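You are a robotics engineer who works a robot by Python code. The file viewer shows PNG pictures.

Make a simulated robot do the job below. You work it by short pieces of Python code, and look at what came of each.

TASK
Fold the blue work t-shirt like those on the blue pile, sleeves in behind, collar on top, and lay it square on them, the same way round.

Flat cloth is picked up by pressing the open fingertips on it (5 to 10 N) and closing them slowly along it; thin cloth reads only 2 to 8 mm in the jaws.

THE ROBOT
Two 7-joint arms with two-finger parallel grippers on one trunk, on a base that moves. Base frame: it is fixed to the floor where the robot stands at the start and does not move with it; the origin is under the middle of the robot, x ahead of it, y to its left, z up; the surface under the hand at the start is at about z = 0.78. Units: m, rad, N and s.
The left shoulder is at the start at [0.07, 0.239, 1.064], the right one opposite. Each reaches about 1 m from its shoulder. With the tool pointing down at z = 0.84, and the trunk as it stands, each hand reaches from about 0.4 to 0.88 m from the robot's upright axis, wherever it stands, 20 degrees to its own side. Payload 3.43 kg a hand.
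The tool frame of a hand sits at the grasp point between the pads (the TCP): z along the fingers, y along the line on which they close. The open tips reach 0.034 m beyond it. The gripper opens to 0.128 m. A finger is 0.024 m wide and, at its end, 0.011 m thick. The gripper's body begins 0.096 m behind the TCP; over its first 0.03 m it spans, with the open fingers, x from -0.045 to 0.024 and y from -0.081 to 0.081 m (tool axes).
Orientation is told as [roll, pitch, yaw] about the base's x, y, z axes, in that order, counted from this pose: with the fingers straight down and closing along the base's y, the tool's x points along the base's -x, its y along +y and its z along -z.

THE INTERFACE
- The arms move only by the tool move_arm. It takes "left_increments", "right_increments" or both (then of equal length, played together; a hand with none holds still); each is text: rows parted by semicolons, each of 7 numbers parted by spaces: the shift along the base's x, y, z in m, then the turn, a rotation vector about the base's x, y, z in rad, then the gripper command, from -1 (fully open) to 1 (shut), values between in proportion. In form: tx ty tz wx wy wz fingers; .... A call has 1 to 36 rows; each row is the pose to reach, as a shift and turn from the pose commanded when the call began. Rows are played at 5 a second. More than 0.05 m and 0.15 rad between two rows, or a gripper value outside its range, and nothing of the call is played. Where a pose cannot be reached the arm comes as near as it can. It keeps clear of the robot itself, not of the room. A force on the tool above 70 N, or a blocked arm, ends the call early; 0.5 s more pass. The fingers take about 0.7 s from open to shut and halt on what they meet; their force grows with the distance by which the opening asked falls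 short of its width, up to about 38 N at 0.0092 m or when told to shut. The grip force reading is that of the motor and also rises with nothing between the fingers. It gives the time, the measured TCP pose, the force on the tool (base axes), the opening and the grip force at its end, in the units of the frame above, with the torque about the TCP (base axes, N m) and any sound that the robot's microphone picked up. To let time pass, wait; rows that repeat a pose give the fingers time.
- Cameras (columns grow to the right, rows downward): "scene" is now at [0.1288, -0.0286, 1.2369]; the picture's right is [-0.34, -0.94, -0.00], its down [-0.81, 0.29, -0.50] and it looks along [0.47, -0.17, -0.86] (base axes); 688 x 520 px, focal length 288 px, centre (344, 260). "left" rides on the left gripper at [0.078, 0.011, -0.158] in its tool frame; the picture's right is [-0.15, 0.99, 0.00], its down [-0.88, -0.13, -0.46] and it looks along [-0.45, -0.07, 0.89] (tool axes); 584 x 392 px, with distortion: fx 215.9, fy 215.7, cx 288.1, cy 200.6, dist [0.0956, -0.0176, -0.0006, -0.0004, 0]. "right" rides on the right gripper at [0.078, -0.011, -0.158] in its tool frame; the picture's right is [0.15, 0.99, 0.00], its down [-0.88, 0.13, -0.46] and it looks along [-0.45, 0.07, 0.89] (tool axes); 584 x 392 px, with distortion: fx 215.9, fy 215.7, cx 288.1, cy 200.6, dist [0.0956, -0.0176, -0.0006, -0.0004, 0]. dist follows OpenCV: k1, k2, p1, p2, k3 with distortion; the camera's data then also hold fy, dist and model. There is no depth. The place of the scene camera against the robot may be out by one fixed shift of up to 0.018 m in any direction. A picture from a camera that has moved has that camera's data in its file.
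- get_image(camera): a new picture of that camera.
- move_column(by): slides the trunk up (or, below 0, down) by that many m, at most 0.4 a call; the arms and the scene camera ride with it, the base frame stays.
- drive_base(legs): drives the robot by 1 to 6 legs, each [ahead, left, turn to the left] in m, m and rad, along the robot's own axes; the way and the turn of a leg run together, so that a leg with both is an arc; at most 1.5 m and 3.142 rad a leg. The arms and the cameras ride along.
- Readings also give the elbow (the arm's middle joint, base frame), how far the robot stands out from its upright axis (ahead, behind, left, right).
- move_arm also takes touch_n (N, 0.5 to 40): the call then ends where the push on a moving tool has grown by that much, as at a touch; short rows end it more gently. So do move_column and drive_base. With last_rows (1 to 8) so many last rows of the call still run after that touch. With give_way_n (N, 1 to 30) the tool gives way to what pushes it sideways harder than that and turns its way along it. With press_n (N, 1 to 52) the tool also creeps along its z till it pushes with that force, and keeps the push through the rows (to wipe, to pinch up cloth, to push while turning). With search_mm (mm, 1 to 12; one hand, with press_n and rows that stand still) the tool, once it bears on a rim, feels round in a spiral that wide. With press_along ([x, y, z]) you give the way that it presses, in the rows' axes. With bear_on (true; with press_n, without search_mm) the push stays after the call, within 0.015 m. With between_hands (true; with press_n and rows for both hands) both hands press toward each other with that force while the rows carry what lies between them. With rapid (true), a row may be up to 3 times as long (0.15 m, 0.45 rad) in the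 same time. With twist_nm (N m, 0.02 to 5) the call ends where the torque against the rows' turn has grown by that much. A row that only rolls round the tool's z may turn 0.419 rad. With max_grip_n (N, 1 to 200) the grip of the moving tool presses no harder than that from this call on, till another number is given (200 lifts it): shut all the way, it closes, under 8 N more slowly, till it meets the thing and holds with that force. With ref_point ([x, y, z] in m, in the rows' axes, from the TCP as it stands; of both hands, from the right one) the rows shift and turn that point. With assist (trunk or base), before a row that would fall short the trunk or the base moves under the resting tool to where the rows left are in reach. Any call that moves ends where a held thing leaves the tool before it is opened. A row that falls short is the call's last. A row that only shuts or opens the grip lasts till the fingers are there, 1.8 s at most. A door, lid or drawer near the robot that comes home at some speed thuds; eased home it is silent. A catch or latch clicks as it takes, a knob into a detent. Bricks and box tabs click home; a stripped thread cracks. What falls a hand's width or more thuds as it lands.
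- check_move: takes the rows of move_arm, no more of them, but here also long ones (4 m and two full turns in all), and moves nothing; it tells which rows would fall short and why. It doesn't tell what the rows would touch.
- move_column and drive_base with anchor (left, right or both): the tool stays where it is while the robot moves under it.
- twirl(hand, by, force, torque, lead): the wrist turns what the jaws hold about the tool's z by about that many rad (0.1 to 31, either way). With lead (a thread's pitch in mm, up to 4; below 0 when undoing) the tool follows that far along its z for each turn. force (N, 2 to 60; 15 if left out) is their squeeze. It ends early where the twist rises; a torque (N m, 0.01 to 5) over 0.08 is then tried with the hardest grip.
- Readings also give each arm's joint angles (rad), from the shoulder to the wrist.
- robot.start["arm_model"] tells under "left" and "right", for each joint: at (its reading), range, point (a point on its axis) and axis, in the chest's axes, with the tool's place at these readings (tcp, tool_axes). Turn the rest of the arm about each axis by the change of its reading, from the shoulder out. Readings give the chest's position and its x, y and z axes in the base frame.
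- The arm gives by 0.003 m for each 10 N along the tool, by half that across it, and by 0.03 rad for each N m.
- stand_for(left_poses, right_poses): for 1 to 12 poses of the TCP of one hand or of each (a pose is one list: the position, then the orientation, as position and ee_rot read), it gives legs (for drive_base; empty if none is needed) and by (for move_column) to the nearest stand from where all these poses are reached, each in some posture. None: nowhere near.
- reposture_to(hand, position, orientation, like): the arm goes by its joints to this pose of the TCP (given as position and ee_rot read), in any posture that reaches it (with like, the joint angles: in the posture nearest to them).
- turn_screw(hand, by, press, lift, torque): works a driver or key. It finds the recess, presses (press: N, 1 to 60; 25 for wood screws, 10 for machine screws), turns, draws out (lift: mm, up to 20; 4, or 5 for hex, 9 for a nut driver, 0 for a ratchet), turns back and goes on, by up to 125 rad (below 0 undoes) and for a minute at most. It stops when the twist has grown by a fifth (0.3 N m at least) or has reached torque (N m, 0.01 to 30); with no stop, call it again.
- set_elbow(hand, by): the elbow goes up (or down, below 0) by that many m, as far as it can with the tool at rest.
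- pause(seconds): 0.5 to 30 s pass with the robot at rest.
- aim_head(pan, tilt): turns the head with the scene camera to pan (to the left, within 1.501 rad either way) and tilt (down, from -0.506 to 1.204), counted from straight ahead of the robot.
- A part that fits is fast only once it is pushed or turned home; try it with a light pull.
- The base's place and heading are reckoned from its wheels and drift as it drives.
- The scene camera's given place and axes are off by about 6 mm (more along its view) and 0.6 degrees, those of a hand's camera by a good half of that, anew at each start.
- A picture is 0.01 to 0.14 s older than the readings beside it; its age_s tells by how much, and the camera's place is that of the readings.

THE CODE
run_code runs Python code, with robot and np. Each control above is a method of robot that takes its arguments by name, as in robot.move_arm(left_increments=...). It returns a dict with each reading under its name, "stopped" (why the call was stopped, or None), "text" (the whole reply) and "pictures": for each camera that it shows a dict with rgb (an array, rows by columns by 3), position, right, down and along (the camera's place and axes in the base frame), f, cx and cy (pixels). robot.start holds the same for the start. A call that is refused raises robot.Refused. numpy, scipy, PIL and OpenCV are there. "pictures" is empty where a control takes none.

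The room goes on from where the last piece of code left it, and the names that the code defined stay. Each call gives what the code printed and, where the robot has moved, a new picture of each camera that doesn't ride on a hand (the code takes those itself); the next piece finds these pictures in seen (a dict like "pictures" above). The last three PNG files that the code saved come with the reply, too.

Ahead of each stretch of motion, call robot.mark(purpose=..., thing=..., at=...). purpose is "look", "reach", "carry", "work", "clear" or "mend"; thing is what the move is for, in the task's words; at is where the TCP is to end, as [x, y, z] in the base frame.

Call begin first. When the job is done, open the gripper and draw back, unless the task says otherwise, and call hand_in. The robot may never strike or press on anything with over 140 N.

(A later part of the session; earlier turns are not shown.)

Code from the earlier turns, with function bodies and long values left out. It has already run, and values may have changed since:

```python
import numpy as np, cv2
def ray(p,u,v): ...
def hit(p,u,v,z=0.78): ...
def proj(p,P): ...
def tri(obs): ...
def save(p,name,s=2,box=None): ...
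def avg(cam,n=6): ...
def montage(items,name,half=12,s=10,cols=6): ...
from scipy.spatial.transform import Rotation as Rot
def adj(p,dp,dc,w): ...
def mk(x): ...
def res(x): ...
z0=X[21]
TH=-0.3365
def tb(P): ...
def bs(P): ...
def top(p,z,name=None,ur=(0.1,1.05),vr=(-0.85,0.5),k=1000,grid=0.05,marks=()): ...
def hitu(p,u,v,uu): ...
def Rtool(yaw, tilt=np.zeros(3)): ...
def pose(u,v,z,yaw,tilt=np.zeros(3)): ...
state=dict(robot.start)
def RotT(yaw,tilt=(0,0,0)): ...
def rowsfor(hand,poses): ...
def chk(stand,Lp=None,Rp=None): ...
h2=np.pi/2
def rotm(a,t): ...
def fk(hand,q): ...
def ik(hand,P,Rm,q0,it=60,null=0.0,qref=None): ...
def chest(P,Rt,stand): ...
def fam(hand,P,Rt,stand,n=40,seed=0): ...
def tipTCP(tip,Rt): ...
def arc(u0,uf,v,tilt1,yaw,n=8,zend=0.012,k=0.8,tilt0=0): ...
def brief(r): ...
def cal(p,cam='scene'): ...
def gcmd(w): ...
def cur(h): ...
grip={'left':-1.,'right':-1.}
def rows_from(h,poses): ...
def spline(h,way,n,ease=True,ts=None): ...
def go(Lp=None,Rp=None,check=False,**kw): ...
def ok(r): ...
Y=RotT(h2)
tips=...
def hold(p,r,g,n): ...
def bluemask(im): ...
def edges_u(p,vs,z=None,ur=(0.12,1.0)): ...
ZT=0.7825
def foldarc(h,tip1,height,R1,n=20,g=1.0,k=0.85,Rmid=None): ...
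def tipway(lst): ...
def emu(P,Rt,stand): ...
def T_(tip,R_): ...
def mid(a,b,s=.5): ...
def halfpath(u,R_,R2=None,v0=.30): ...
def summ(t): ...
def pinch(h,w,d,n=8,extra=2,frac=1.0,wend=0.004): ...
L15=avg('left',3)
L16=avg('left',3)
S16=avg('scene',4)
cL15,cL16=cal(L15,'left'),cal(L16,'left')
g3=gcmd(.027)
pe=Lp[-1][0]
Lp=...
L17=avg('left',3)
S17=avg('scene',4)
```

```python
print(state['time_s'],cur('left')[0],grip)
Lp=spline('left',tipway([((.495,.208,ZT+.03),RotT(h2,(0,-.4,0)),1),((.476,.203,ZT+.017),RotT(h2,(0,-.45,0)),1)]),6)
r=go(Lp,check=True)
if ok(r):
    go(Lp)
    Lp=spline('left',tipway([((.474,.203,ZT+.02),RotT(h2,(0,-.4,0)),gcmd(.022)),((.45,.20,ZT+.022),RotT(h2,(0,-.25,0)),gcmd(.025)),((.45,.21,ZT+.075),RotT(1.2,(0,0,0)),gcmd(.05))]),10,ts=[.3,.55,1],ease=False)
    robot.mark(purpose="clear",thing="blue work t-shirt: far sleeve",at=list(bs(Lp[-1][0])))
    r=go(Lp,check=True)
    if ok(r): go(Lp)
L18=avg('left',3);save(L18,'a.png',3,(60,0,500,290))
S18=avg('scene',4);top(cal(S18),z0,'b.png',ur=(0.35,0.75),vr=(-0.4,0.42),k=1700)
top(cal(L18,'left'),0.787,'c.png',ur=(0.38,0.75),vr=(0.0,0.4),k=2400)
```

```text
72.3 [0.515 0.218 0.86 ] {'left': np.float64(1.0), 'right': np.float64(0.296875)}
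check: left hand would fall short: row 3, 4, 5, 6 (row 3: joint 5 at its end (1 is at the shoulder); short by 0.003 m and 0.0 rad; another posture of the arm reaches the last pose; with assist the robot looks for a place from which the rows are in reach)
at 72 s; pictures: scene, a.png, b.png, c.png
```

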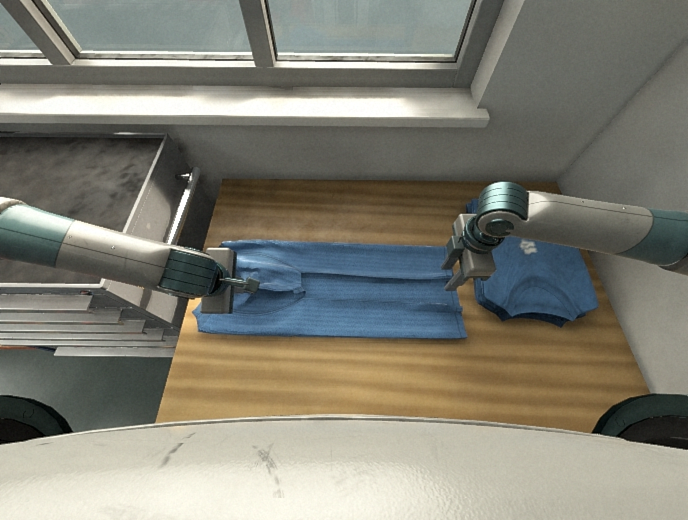

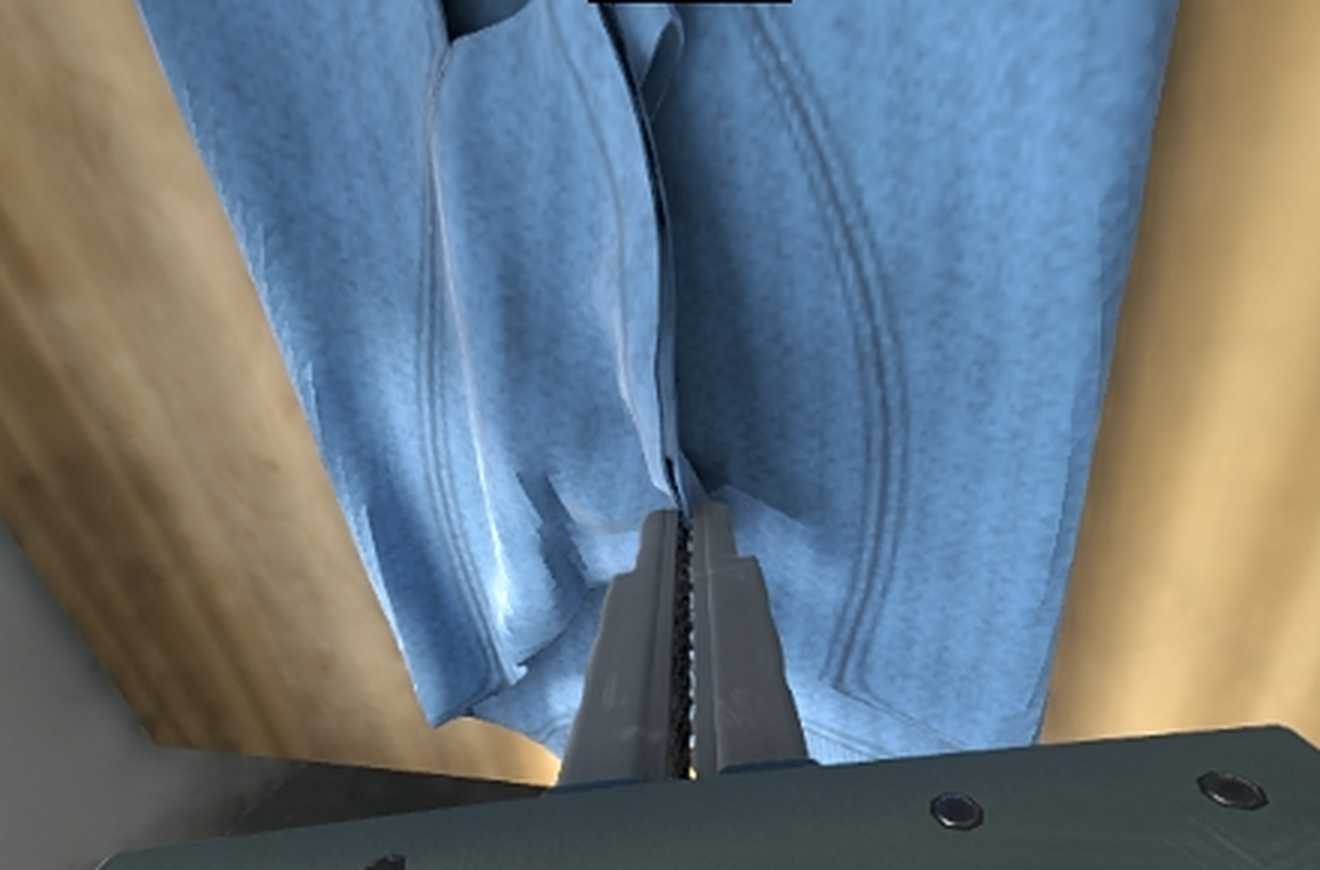

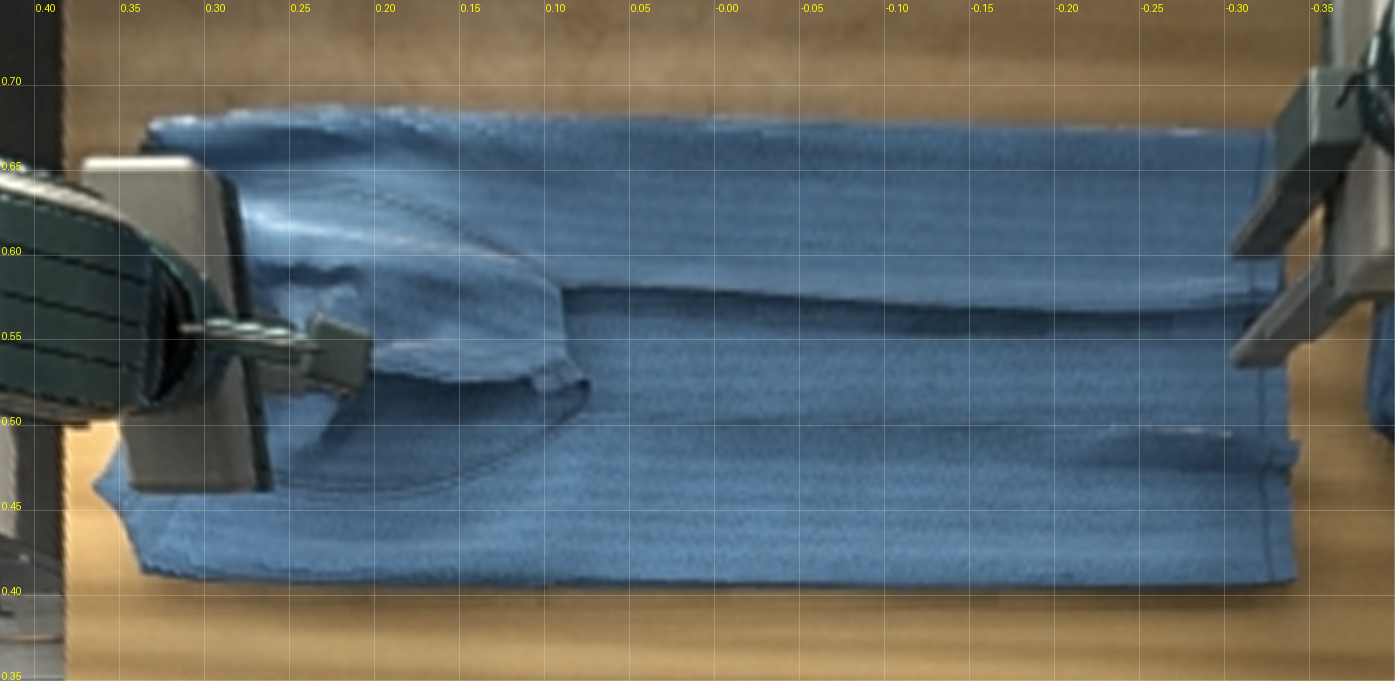

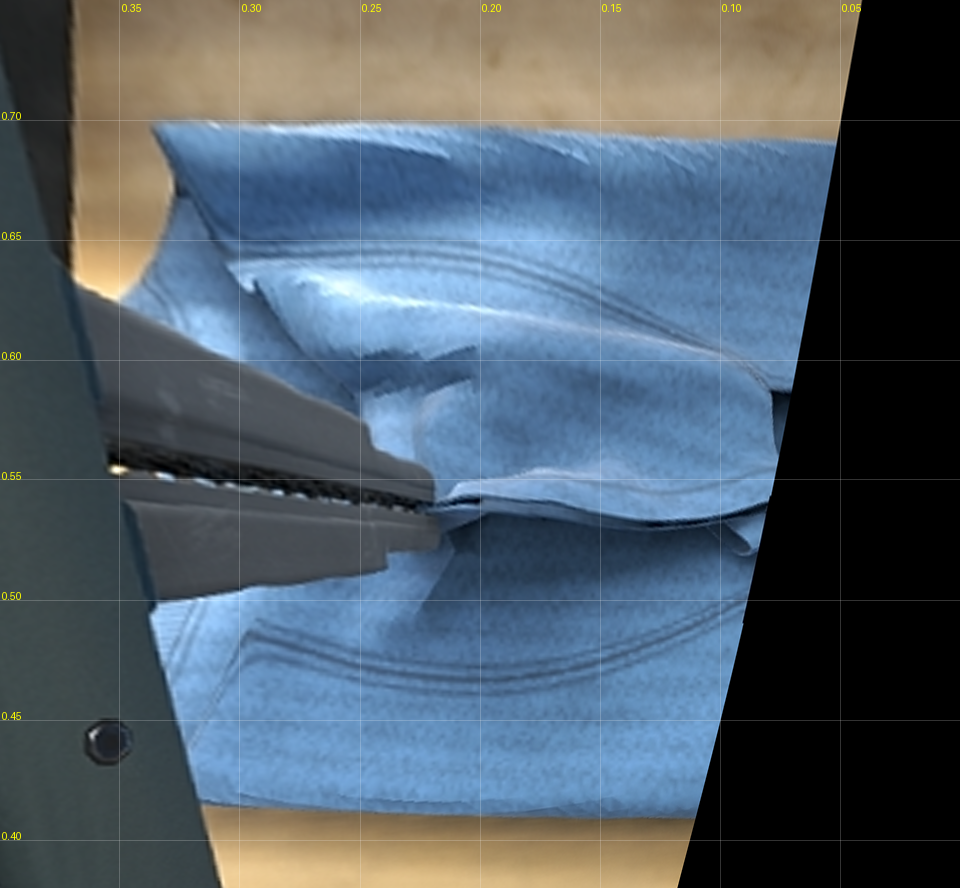

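```python
A=spline('left',tipway([((.495,.208,ZT+.03),RotT(h2,(0,-.22,0)),1),((.474,.203,ZT+.016),RotT(h2,(0,-.15,0)),1)]),6)
r=go(A,check=True)
if ok(r):
    go(A)
    Lp=spline('left',tipway([((.472,.203,ZT+.017),RotT(h2,(0,-.1,0)),gcmd(.022)),((.445,.20,ZT+.019),RotT(h2,(0,0,0)),gcmd(.025)),((.46,.21,ZT+.075),RotT(1.2,(0,0.05,0)),gcmd(.05))]),10,ts=[.3,.55,1],ease=False)
    robot.mark(purpose="clear",thing="blue work t-shirt: far sleeve",at=list(bs(Lp[-1][0])))
    r=go(Lp,check=True)
    if ok(r): go(Lp)
    L18=avg('left',3);save(L18,'a.png',3,(60,0,500,290))
    S18=avg('scene',4);top(cal(S18),z0,'b.png',ur=(0.35,0.75),vr=(-0.4,0.42),k=1700)
    top(cal(L18,'left'),0.787,'c.png',ur=(0.38,0.75),vr=(0.0,0.4),k=2400)
```

```text
check: every row is in reach
t 74.1 stopped: None
  left tb [0.468 0.203 0.832] F [1.4 0.4 0.9] w 0.0027 gf 25.6 q [ 1.15  0.81 -2.15  2.27 -2.59  1.2   0.22] el [0.46 0.5  1.22]
  right tb [ 0.541 -0.29   0.897] F [ 0.3  0.2 -0.4] w 0.0452 gf 0.0 q [ 0.9   0.95 -1.44  2.17  1.01 -1.44 -0.32] el [ 0.41 -0.6   1.2 ]
   {"left joints allow a turn about the tool's z of": [3.491, -4.014], 'robot x, y, heading': [0.0951, -0.0661, -0.322], 'chest position': [0.0993, -0.0666, 1.3645]}
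check: every row is in reach
t 76.8 stopped: None
  left tb [0.462 0.21  0.891] F [-0.1  0.4 -0.3] w 0.0495 gf 0.0 q [ 1.35  0.83 -2.15  2.32 -2.18  1.17 -0.3 ] el [0.47 0.51 1.28]
  right tb [ 0.541 -0.29   0.897] F [-0.3  0.1 -0.6] w 0.0452 gf 0.0 q [ 0.9   0.95 -1.44  2.17  1.01 -1.44 -0.32] el [ 0.41 -0.6   1.2 ]
   {"left joints allow a turn about the tool's z of": [2.967, -3.665], 'robot x, y, heading': [0.0951, -0.0661, -0.322], 'chest position': [0.0993, -0.0665, 1.3646]}
at 77 s; pictures: scene, a.png, b.png, c.png
```

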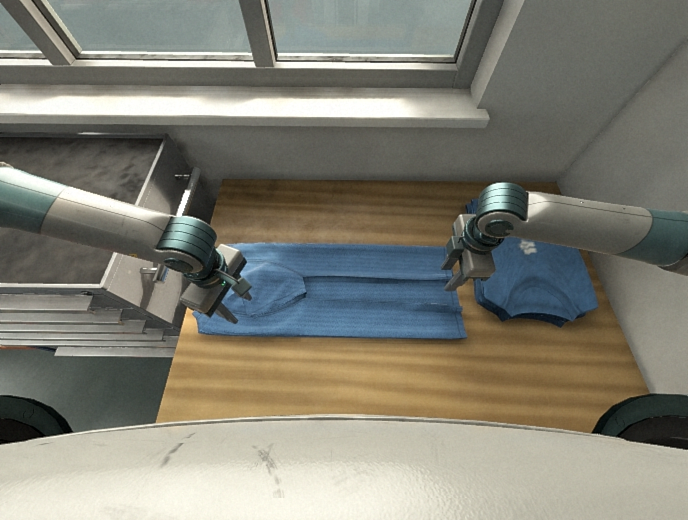

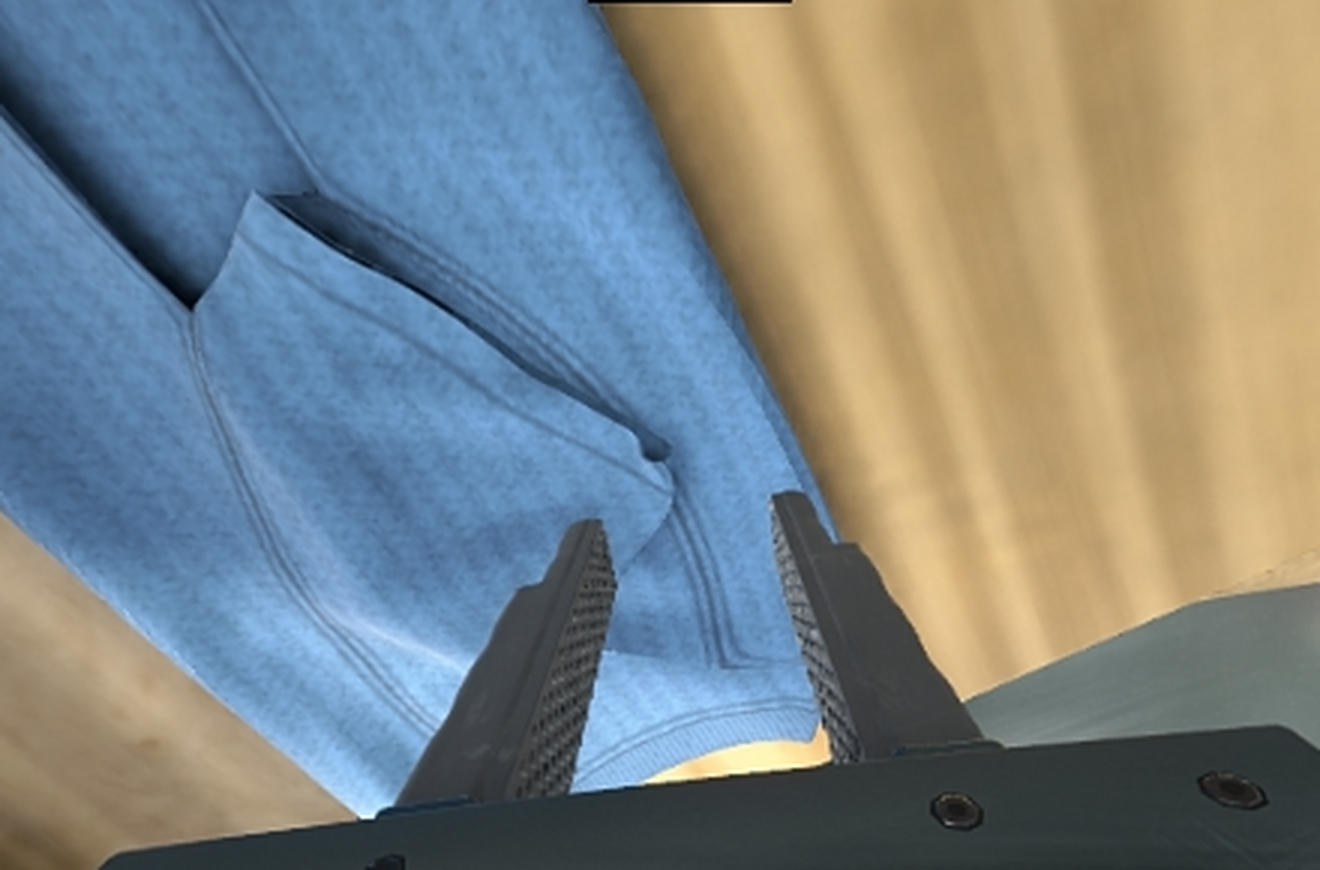

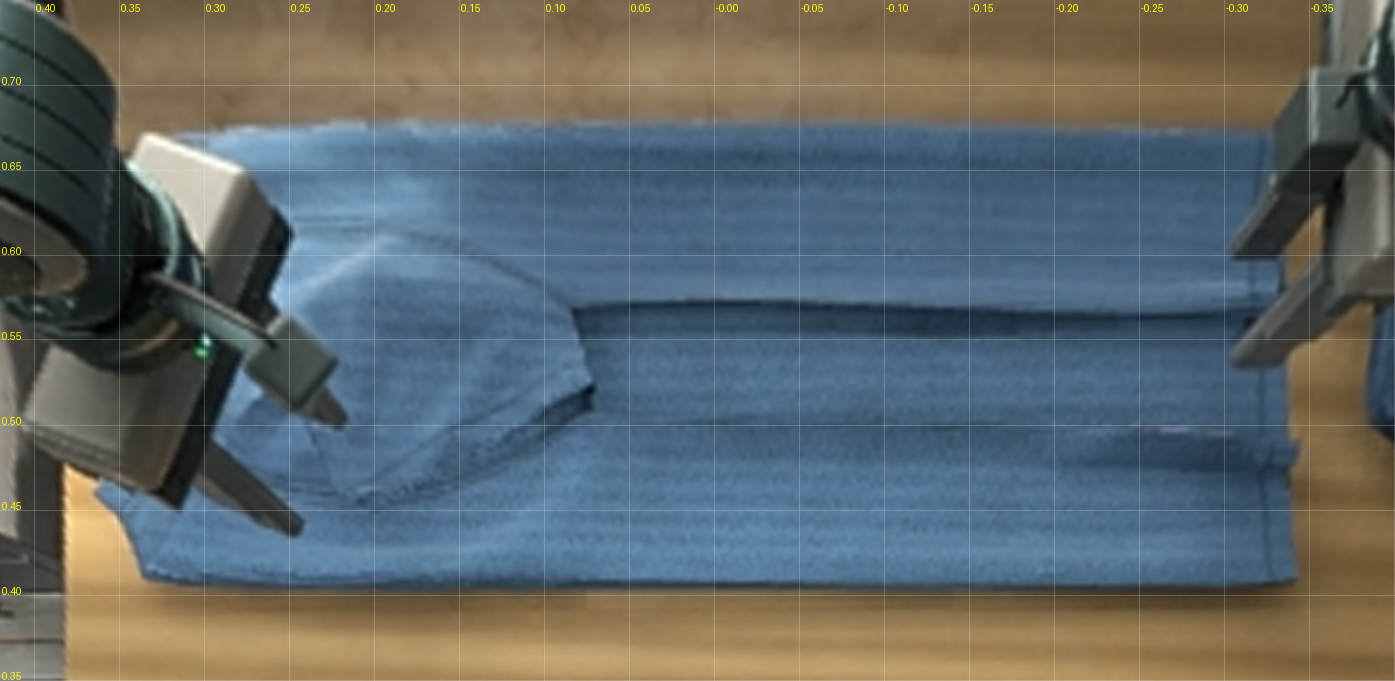

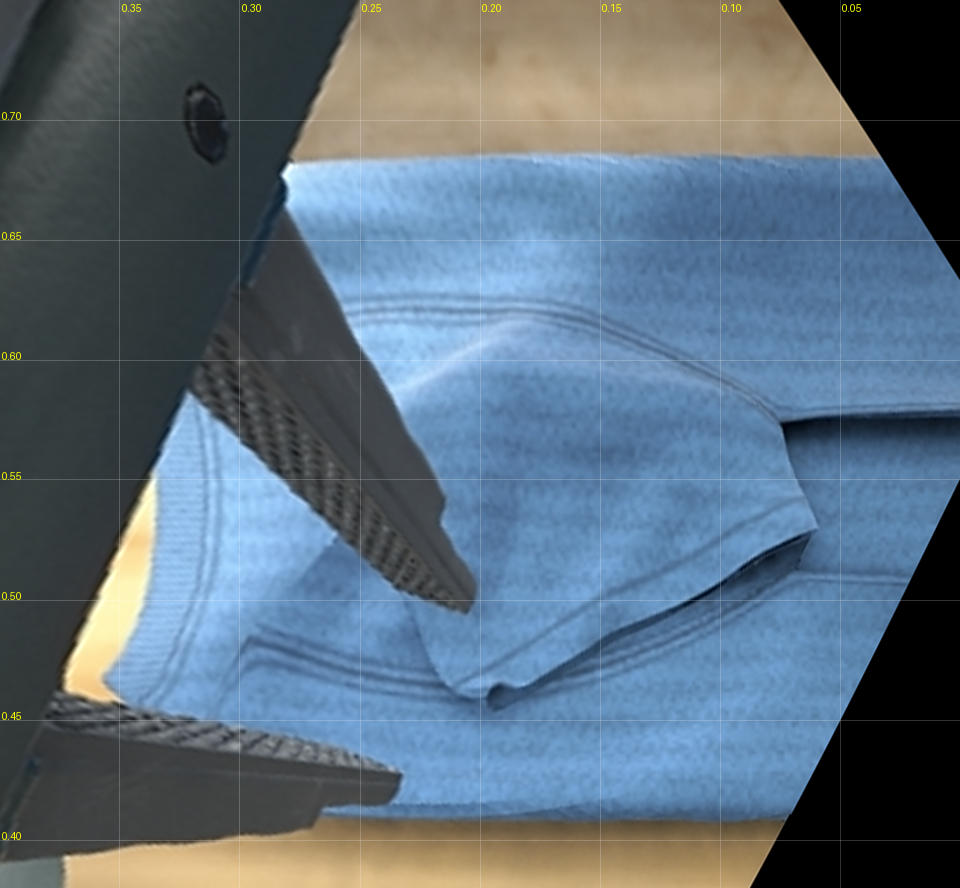

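```python
PI=np.pi
def up(u,R_,R2): return [T_((u,.30,.83),R_),T_((u,.30,.787),R_),T_((u,.19,.90),R_),T_((u,.075,1.04),R2)]
def down(u,R_,R2): return [T_((u,-.075,1.04),R_),T_((u,-.17,.93),R_),T_((u,-.28,.81),R2),T_((u,-.35,.81),R2),T_((u,-.03,.85),R_),T_((u,-.03,.79),R_)]
for st1,st2 in [((0.02,0.0,0.2,0.3),(0.02,-0.15,0.2,0.3)),((0.0,0.02,0.17,0.3),(0.0,-0.14,0.17,0.3)),((0.04,0.02,0.2,0.3),(0.04,-0.16,0.2,0.3))]:
  for ln,lf in [(0.05,0.2),(0.15,0.3),(0.2,0.2)]:
    RLh=RotT(PI,(0,-ln,0));RRh=RotT(PI,(0,-lf,0))
    Lp=[T_((.43,.27,.86),RotT(2.2))]+up(.428,RLh,RLh);Rp=[T_((.62,0,.88),RotT(2.3))]+up(.66,RRh,RRh)
    a=summ(chk(st1,Lp,Rp)['text'])
    Lp=[T_((.43,0,.9),RotT(2.2))]+down(.428,RLh,RLh);Rp=[T_((.66,-.2,.9),RotT(2.3))]+down(.66,RRh,RRh)
    print(st1,ln,lf,'UP',a,'\n      DOWN',summ(chk(st2,Lp,Rp)['text']))
```

```text
(0.02, 0.0, 0.2, 0.3) 0.05 0.2 UP right: 3 row 3: the arm would meet the robot's body; short by 0.012 m and 0.0 rad 
      DOWN left: 5 row 5: the arm would meet the robot's body; short by 0.006 m and 0.0 rad
(0.02, 0.0, 0.2, 0.3) 0.15 0.3 UP every row is in reach 
      DOWN left: 5 row 5: the arm would meet the robot's body; short by 0.006 m and 0.0 rad
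(0.02, 0.0, 0.2, 0.3) 0.2 0.2 UP right: 3 row 3: the arm would meet the robot's body; short by 0.012 m and 0.0 rad 
      DOWN left: 5 row 5: the arm would meet the robot's body; short by 0.006 m and 0.0 rad
(0.0, 0.02, 0.17, 0.3) 0.05 0.2 UP right: 3 row 3: the arm would meet the robot's body; short by 0.024 m and 0.0 rad 
      DOWN left: 5 row 5: the arm would meet the robot's body; short by 0.006 m and 0.0 rad
(0.0, 0.02, 0.17, 0.3) 0.15 0.3 UP every row is in reach 
      DOWN left: 5 row 5: the arm would meet the robot's body; short by 0.004 m and 0.0 rad
(0.0, 0.02, 0.17, 0.3) 0.2 0.2 UP right: 3 row 3: the arm would meet the robot's body; short by 0.024 m and 0.0 rad 
      DOWN left: 5 row 5: the arm would meet the robot's body; short by 0.004 m and 0.0 rad
(0.04, 0.02, 0.2, 0.3) 0.05 0.2 UP every row is in reach 
      DOWN every row is in reach
(0.04, 0.02, 0.2, 0.3) 0.15 0.3 UP every row is in reach 
      DOWN every row is in reach
(0.04, 0.02, 0.2, 0.3) 0.2 0.2 UP every row is in reach 
      DOWN every row is in reach
at 77 s; pictures: scene
```

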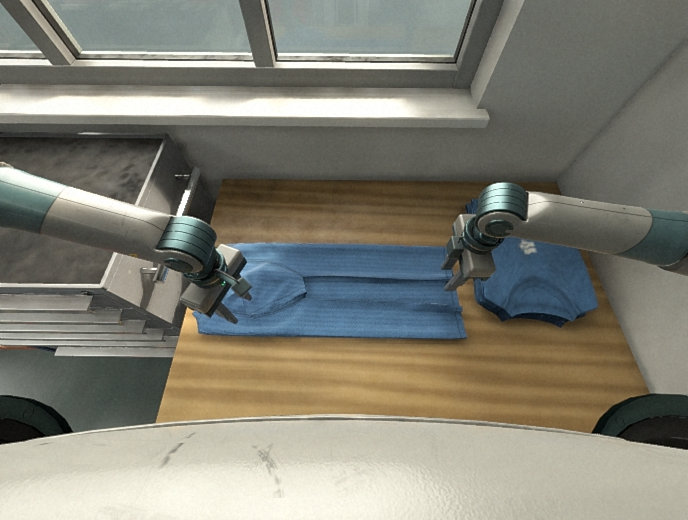

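```python
def standnow():
    x,y,hd=state['robot x, y, heading'];p=tb([x,y,0]);return p[0],p[1],hd-TH
def drive_to(u,v,th,**kw):
    u0,v0,t0=standnow();d=Rot.from_euler('z',-(t0+th)/2).apply([u-u0,v-v0,0])
    r=robot.drive_base(legs=[[float(d[0]),float(d[1]),float(th-t0)]],**kw);brief(r);print('stand',np.round(standnow(),3));return r
RLh=RotT(PI,(0,-.12,0));RRh=RotT(PI,(0,-.25,0));g40=gcmd(.04)
robot.mark(purpose="reach",thing="blue work t-shirt: both shoulders",at=list(bs([.428,.30,.817])))
drive_to(0.035,0.02,0.2)
Lp=spline('left',tipway([((.40,.295,ZT+.08),RotT(2.6,(0,-.05,0)),g40),((.428,.298,ZT+.045),RLh,g40)]),18)
Rp=spline('right',tipway([((.62,.05,ZT+.10),RotT(2.6,(0,-.15,0)),g40),((.66,.22,ZT+.075),RRh,g40),((.662,.285,ZT+.05),RRh,g40)]),18)
r=go(Lp,Rp,check=True)
if ok(r):
    go(Lp,Rp)
    L19=avg('left',3);R19=avg('right',3);S19=avg('scene',3)
    top(cal(L19,'left'),0.787,'a.png',ur=(0.35,0.62),vr=(0.15,0.45),k=3000,marks=tips('left'))
    top(cal(R19,'right'),0.787,'b.png',ur=(0.5,0.77),vr=(0.15,0.45),k=3000,marks=tips('right'))
    top(cal(S19),z0,'c.png',ur=(0.3,1.0),vr=(-0.8,0.45),k=1100)
```

```text
t 78.7 stopped: None
  left tb [0.336 0.322 0.891] F [ 0.3  0.6 -0.3] w 0.0495 gf 0.1 q [ 1.35  0.83 -2.15  2.32 -2.18  1.17 -0.3 ] el [0.29 0.62 1.28]
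  right tb [ 0.505 -0.155  0.897] F [-0.7  0.2 -0.8] w 0.0452 gf 0.0 q [ 0.9   0.95 -1.44  2.17  1.01 -1.44 -0.32] el [ 0.43 -0.48  1.2 ]
   {'robot x, y, heading': [0.0377, 0.0084, -0.139], 'chest position': [0.0447, 0.0076, 1.3646]}
stand [0.033 0.02  0.198]
check: every row is in reach
t 83.5 stopped: None
  left tb [0.423 0.297 0.862] F [ 0.7  0.9 -0.7] w 0.0398 gf 0.0 q [ 1.03  0.78 -1.75  2.15 -2.33  1.32  1.31] el [0.28 0.6  1.19]
  right tb [0.652 0.285 0.866] F [ 0.3 -0.1 -0.9] w 0.0394 gf 0.0 q [ 1.15 -0.15 -1.68  0.99  0.98 -1.28 -1.67] el [ 0.51 -0.03  1.19]
   {"left joints allow a turn about the tool's z of": [4.712, -2.618], "right joints allow a turn about the tool's z of": [4.363, -1.396], 'robot x, y, heading': [0.0377, 0.0083, -0.139], 'chest position': [0.0454, 0.0106, 1.3648]}
at 84 s; pictures: scene, a.png, b.png, c.png
```

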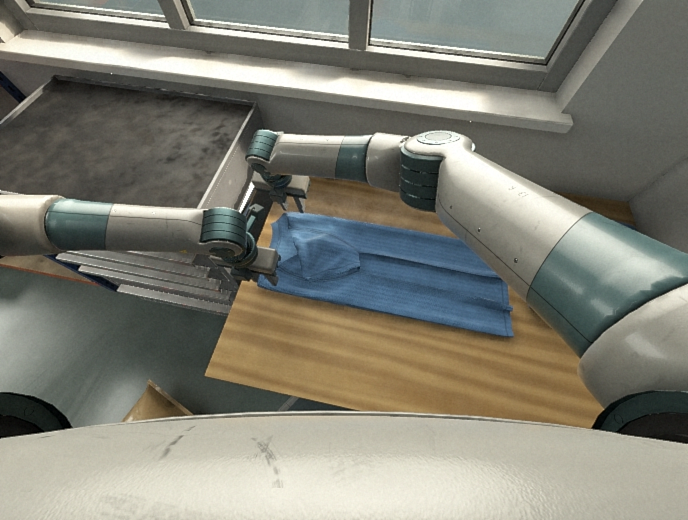

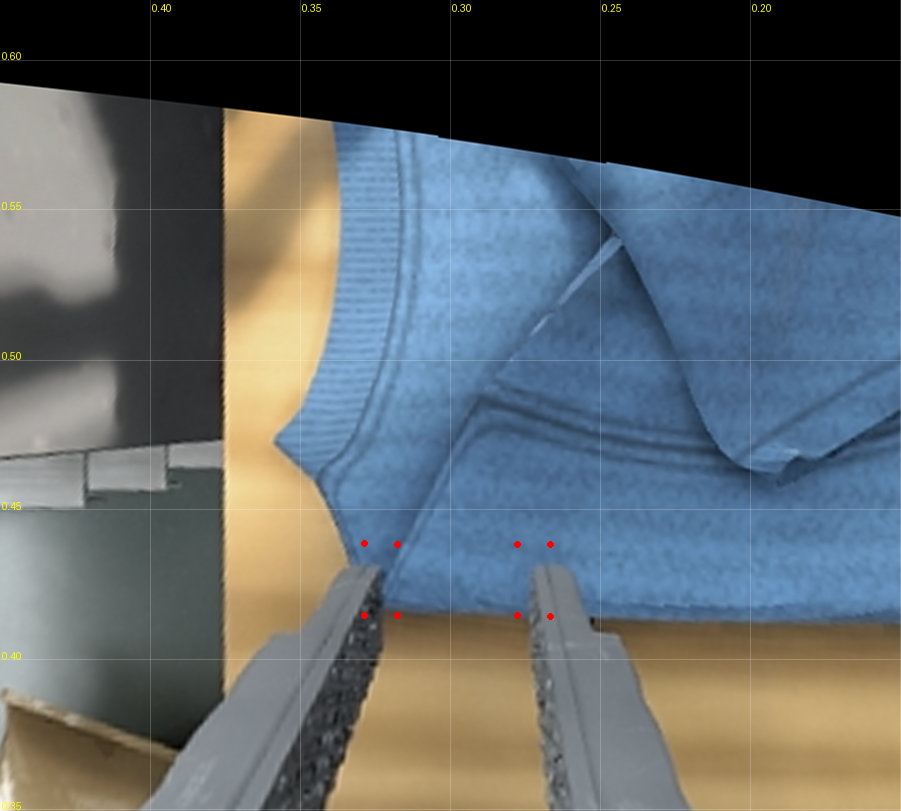

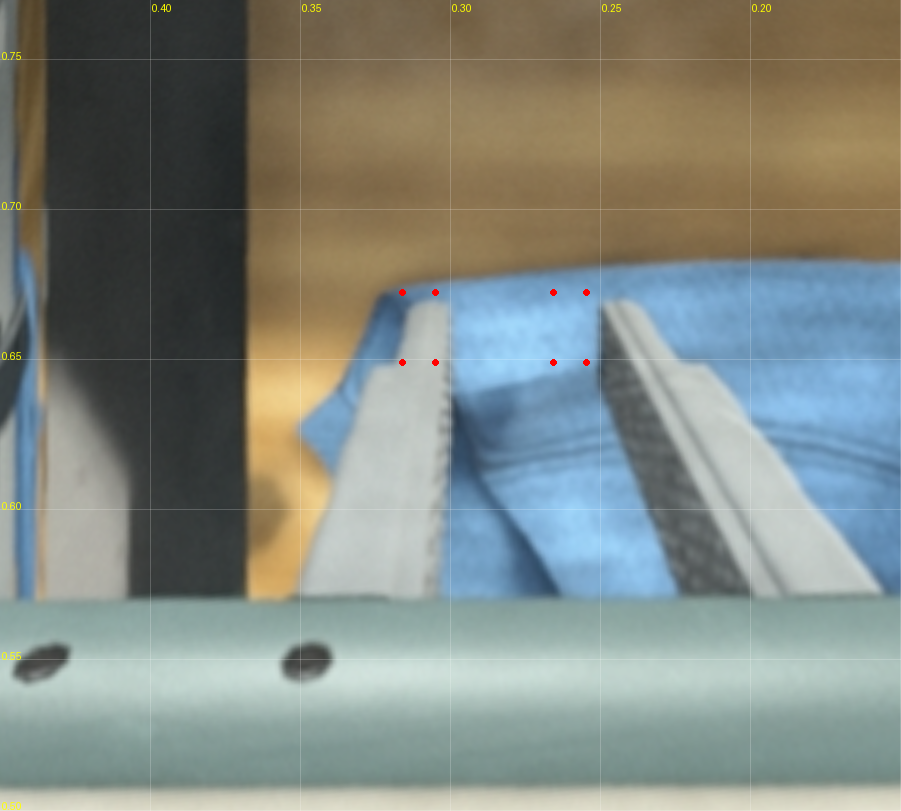

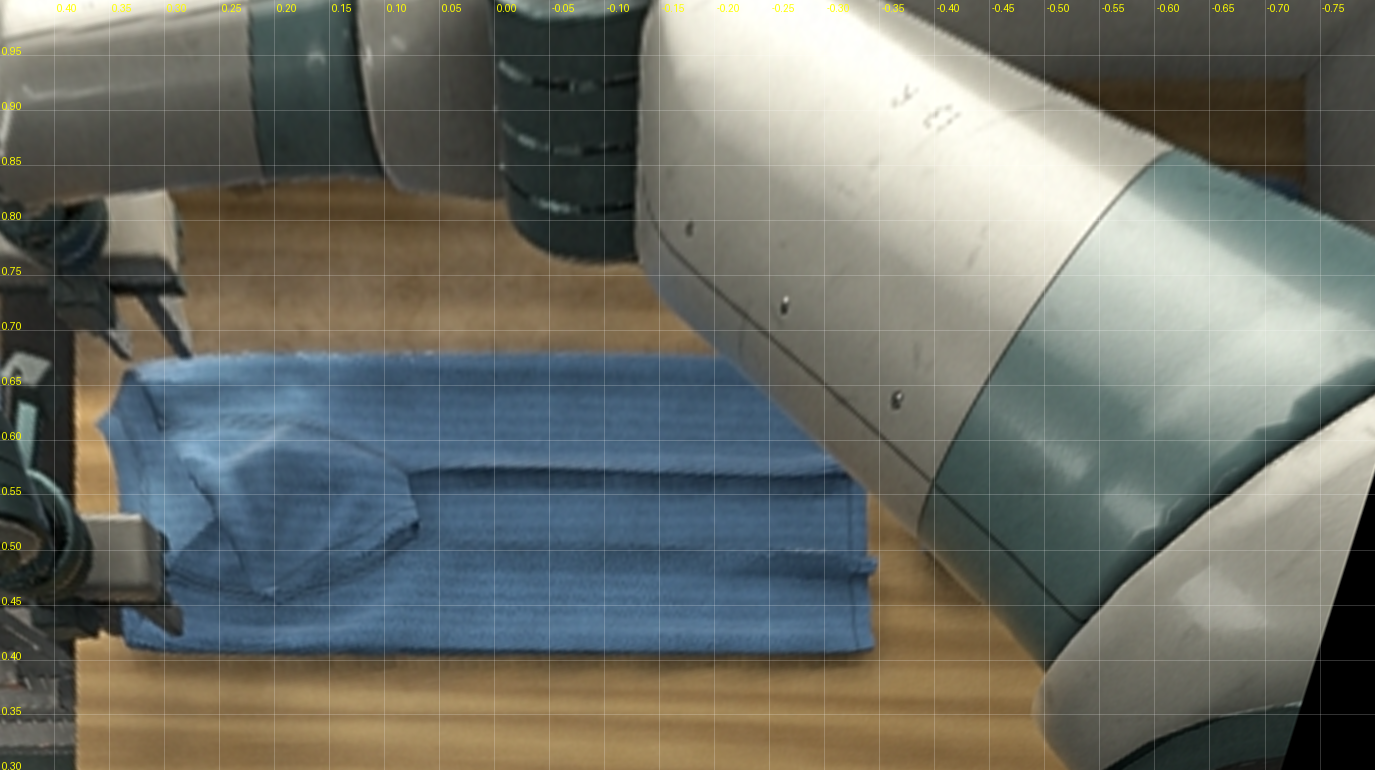

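```python
Lp=spline('left',tipway([((.436,.2985,ZT+.014),RLh,g40)]),5)
Rp=spline('right',tipway([((.664,.2985,ZT+.016),RRh,g40)]),5)
r=go(Lp,Rp,check=True)
if ok(r):
    Lp+=hold(Lp[-1][0]-[0,0,.004],RLh,g40,7);Rp+=hold(Rp[-1][0]-[0,0,.004],RRh,g40,7)
    go(Lp[:5],Rp[:5])
    r=go(Lp[5:],Rp[5:],press_n=8,press_along=[0,0,-1])
    if r['stopped'] is None and min(state['left_force'][2],state['right_force'][2])>5:
        go(pinch('left',.04,[0,-1,0],wend=.006),pinch('right',.04,[0,-1,0],wend=.006),press_n=8,press_along=[0,0,-1])
    save(avg('left',2),'a.png');save(avg('right',2),'b.png')
    S20=avg('scene',3);save(S20,'c.png',6,(220,170,420,330))
```

```text
check: every row is in reach
t 85.1 stopped: None
  left tb [0.432 0.299 0.83 ] F [0.3 0.5 0.1] w 0.0398 gf 0.2 q [ 1.    0.75 -1.77  2.06 -2.37  1.26  1.3 ] el [0.28 0.59 1.18]
  right tb [0.656 0.299 0.831] F [ 0.4 -0.4 -0.8] w 0.0394 gf 0.1 q [ 1.1  -0.23 -1.68  0.8   0.97 -1.2  -1.75] el [ 0.48 -0.    1.18]
   {"left joints allow a turn about the tool's z of": [4.712, -2.618], "right joints allow a turn about the tool's z of": [4.363, -1.222], 'robot x, y, heading': [0.0377, 0.0083, -0.139], 'chest position': [0.0454, 0.0109, 1.3646]}
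t 87.0 stopped: None
  left tb [0.433 0.298 0.82 ] F [-0.   1.3  7.7] w 0.0398 gf 0.1 q [ 0.99  0.75 -1.77  2.03 -2.37  1.23  1.27] el [0.27 0.59 1.17]
  right tb [0.655 0.298 0.819] F [0.9 0.1 7.3] w 0.0394 gf 0.2 q [ 1.08 -0.25 -1.69  0.74  0.96 -1.18 -1.77] el [0.47 0.01 1.17]
   {"left joints allow a turn about the tool's z of": [4.712, -2.618], "right joints allow a turn about the tool's z of": [4.189, -1.222], 'robot x, y, heading': [0.0377, 0.0083, -0.139], 'chest position': [0.0437, 0.0108, 1.3647]}
t 94.1 stopped: None
  left tb [0.433 0.281 0.82 ] F [1.4 2.9 8.8] w 0.0062 gf 9.2 q [ 0.97  0.72 -1.76  2.04 -2.39  1.26  1.3 ] el [0.28 0.58 1.17]
  right tb [0.655 0.283 0.819] F [-1.   2.1  7.6] w 0.0066 gf 7.2 q [ 1.08 -0.19 -1.69  0.85  0.94 -1.19 -1.72] el [ 0.49 -0.02  1.17]
   {"left joints allow a turn about the tool's z of": [4.887, -2.618], "right joints allow a turn about the tool's z of": [4.363, -1.222], 'robot x, y, heading': [0.0377, 0.0083, -0.139], 'chest position': [0.0437, 0.0111, 1.3647]}
at 94 s; pictures: scene, a.png, b.png, c.png
```

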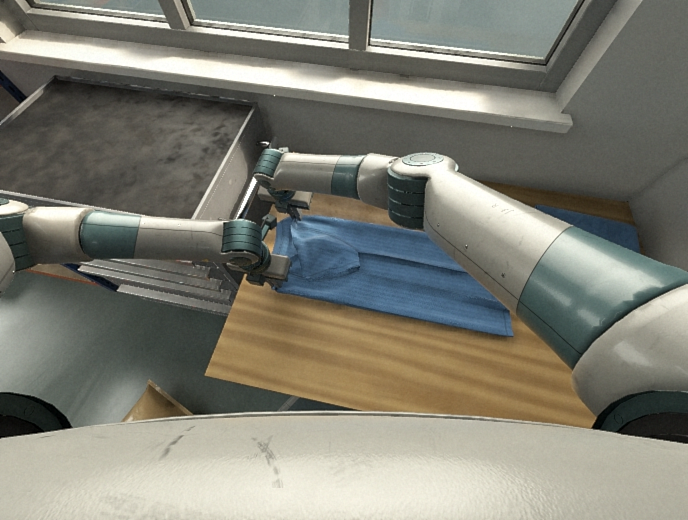

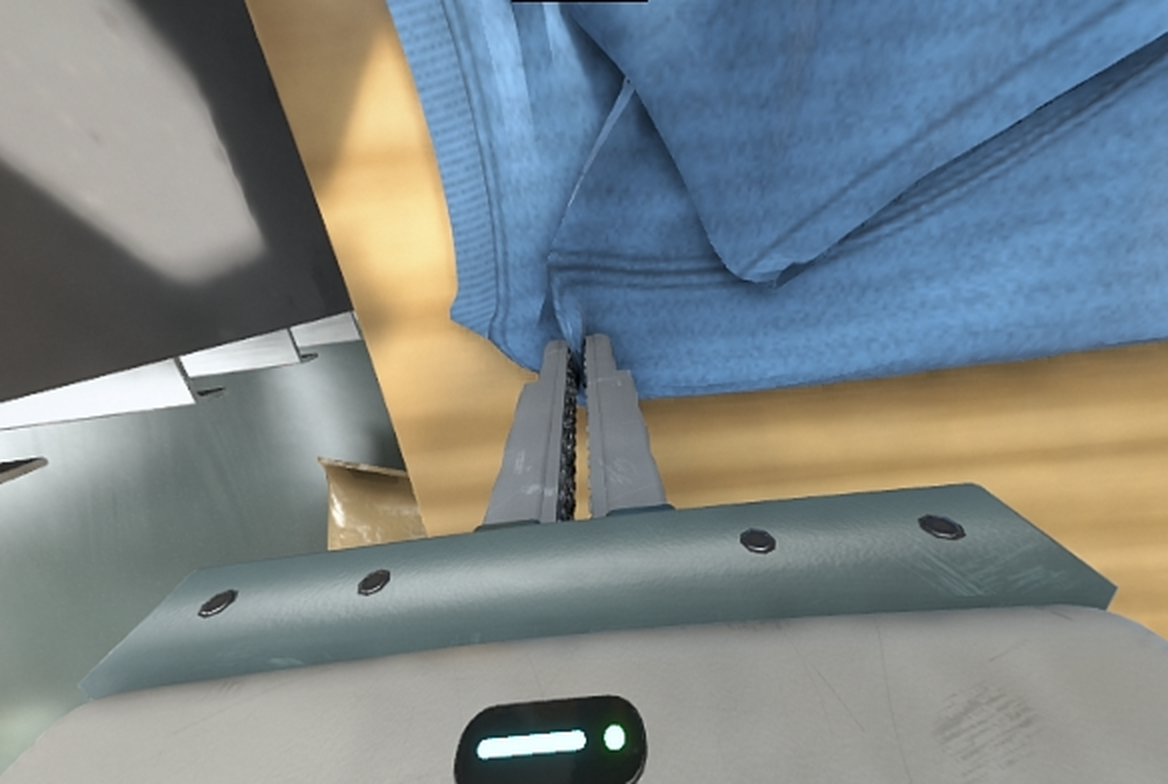

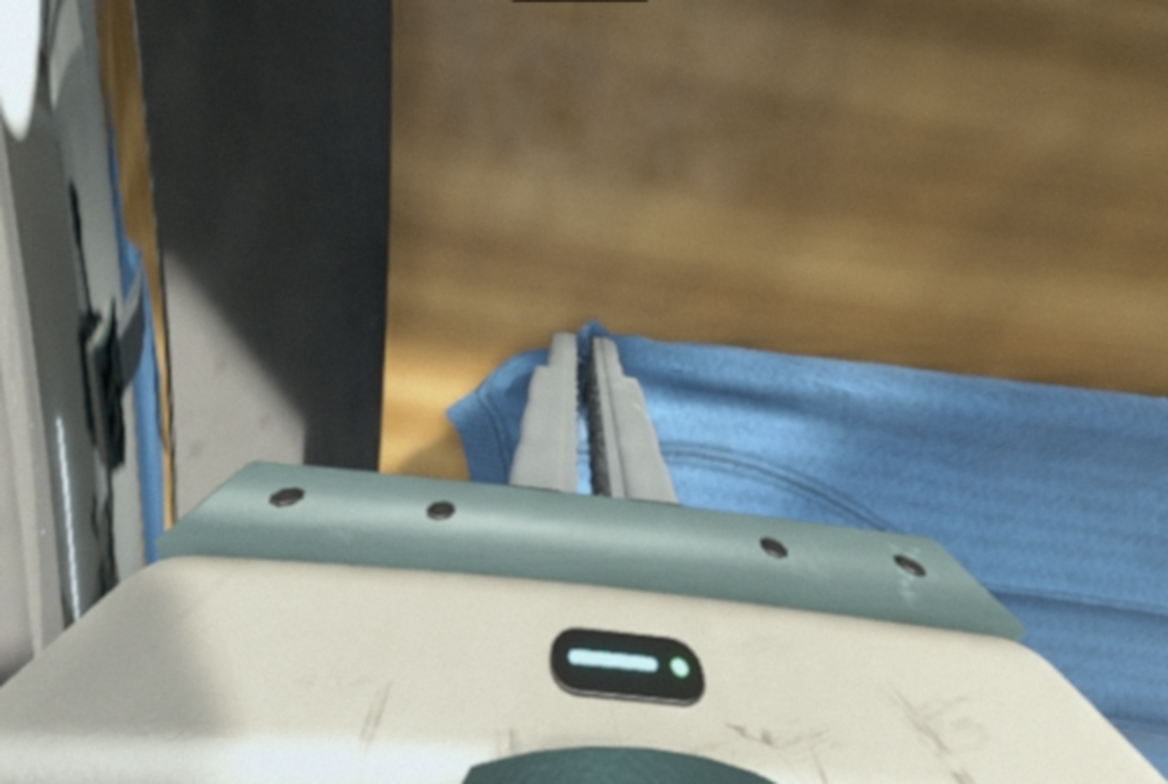

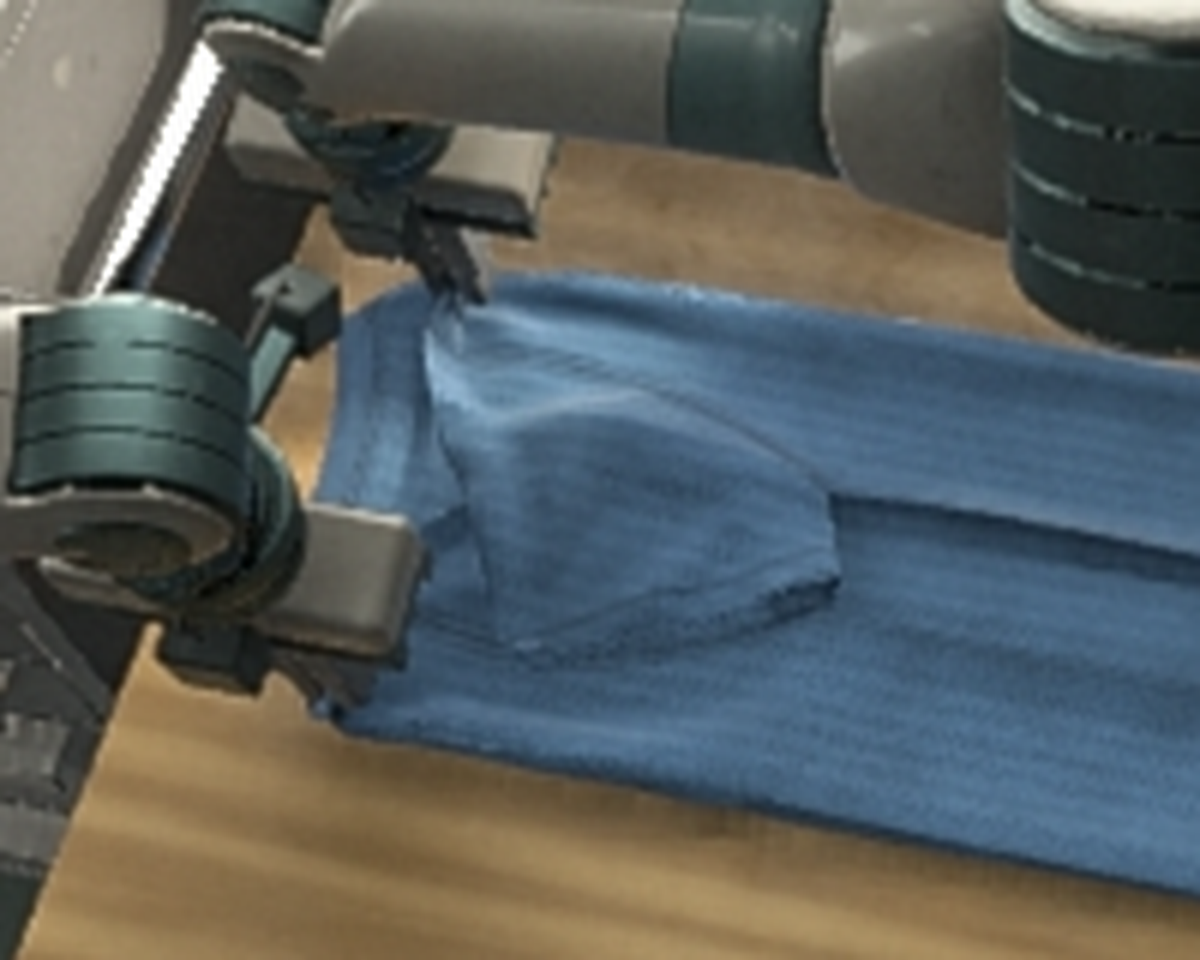

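```python
def tipnow(h):
    p,r=cur(h);return p+r.apply([0,0,-0.034])
tl,tr=tipnow('left'),tipnow('right');print(tl,tr)
uL,uR=tl[0],tr[0]
prof=[(.268,.04),(.21,.125),(.145,.20),(.09,.25)]
Lp=spline('left',tipway([((uL,v,ZT+z),RLh,1) for v,z in prof]),16)
Rp=spline('right',tipway([((uR,v,ZT+z),RRh,1) for v,z in prof]),16)
robot.mark(purpose="work",thing="blue work t-shirt: fold the collar half over onto the hem",at=list(bs([uL,-.28,.84])))
r=go(Lp,Rp,check=True)
if ok(r):
    go(Lp,Rp)
    save(avg('left',2),'a.png');save(avg('right',2),'b.png')
    S21=avg('scene',3);save(S21,'c.png',3,(180,80,560,380))
```

```text
[0.437 0.281 0.786] [0.663 0.283 0.786]
check: every row is in reach
t 98.6 stopped: None
  left tb [0.433 0.09  1.062] F [ 0.6  0.3 -0.5] w 0.0043 gf 38.6 q [ 1.34  0.25 -1.56  2.26 -1.88  1.71  1.79] el [0.45 0.42 1.27]
  right tb [0.655 0.088 1.062] F [ 0.2 -0.3 -1.6] w 0.0035 gf 37.7 q [ 1.4   0.39 -1.53  1.8   1.16 -1.59 -1.55] el [ 0.57 -0.25  1.29]
   {"left joints allow a turn about the tool's z of": [4.887, -1.222], "right joints allow a turn about the tool's z of": [4.712, -1.571], 'robot x, y, heading': [0.0377, 0.0083, -0.139], 'chest position': [0.0456, 0.0083, 1.3643]}
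at 99 s; pictures: scene, a.png, b.png, c.png
```

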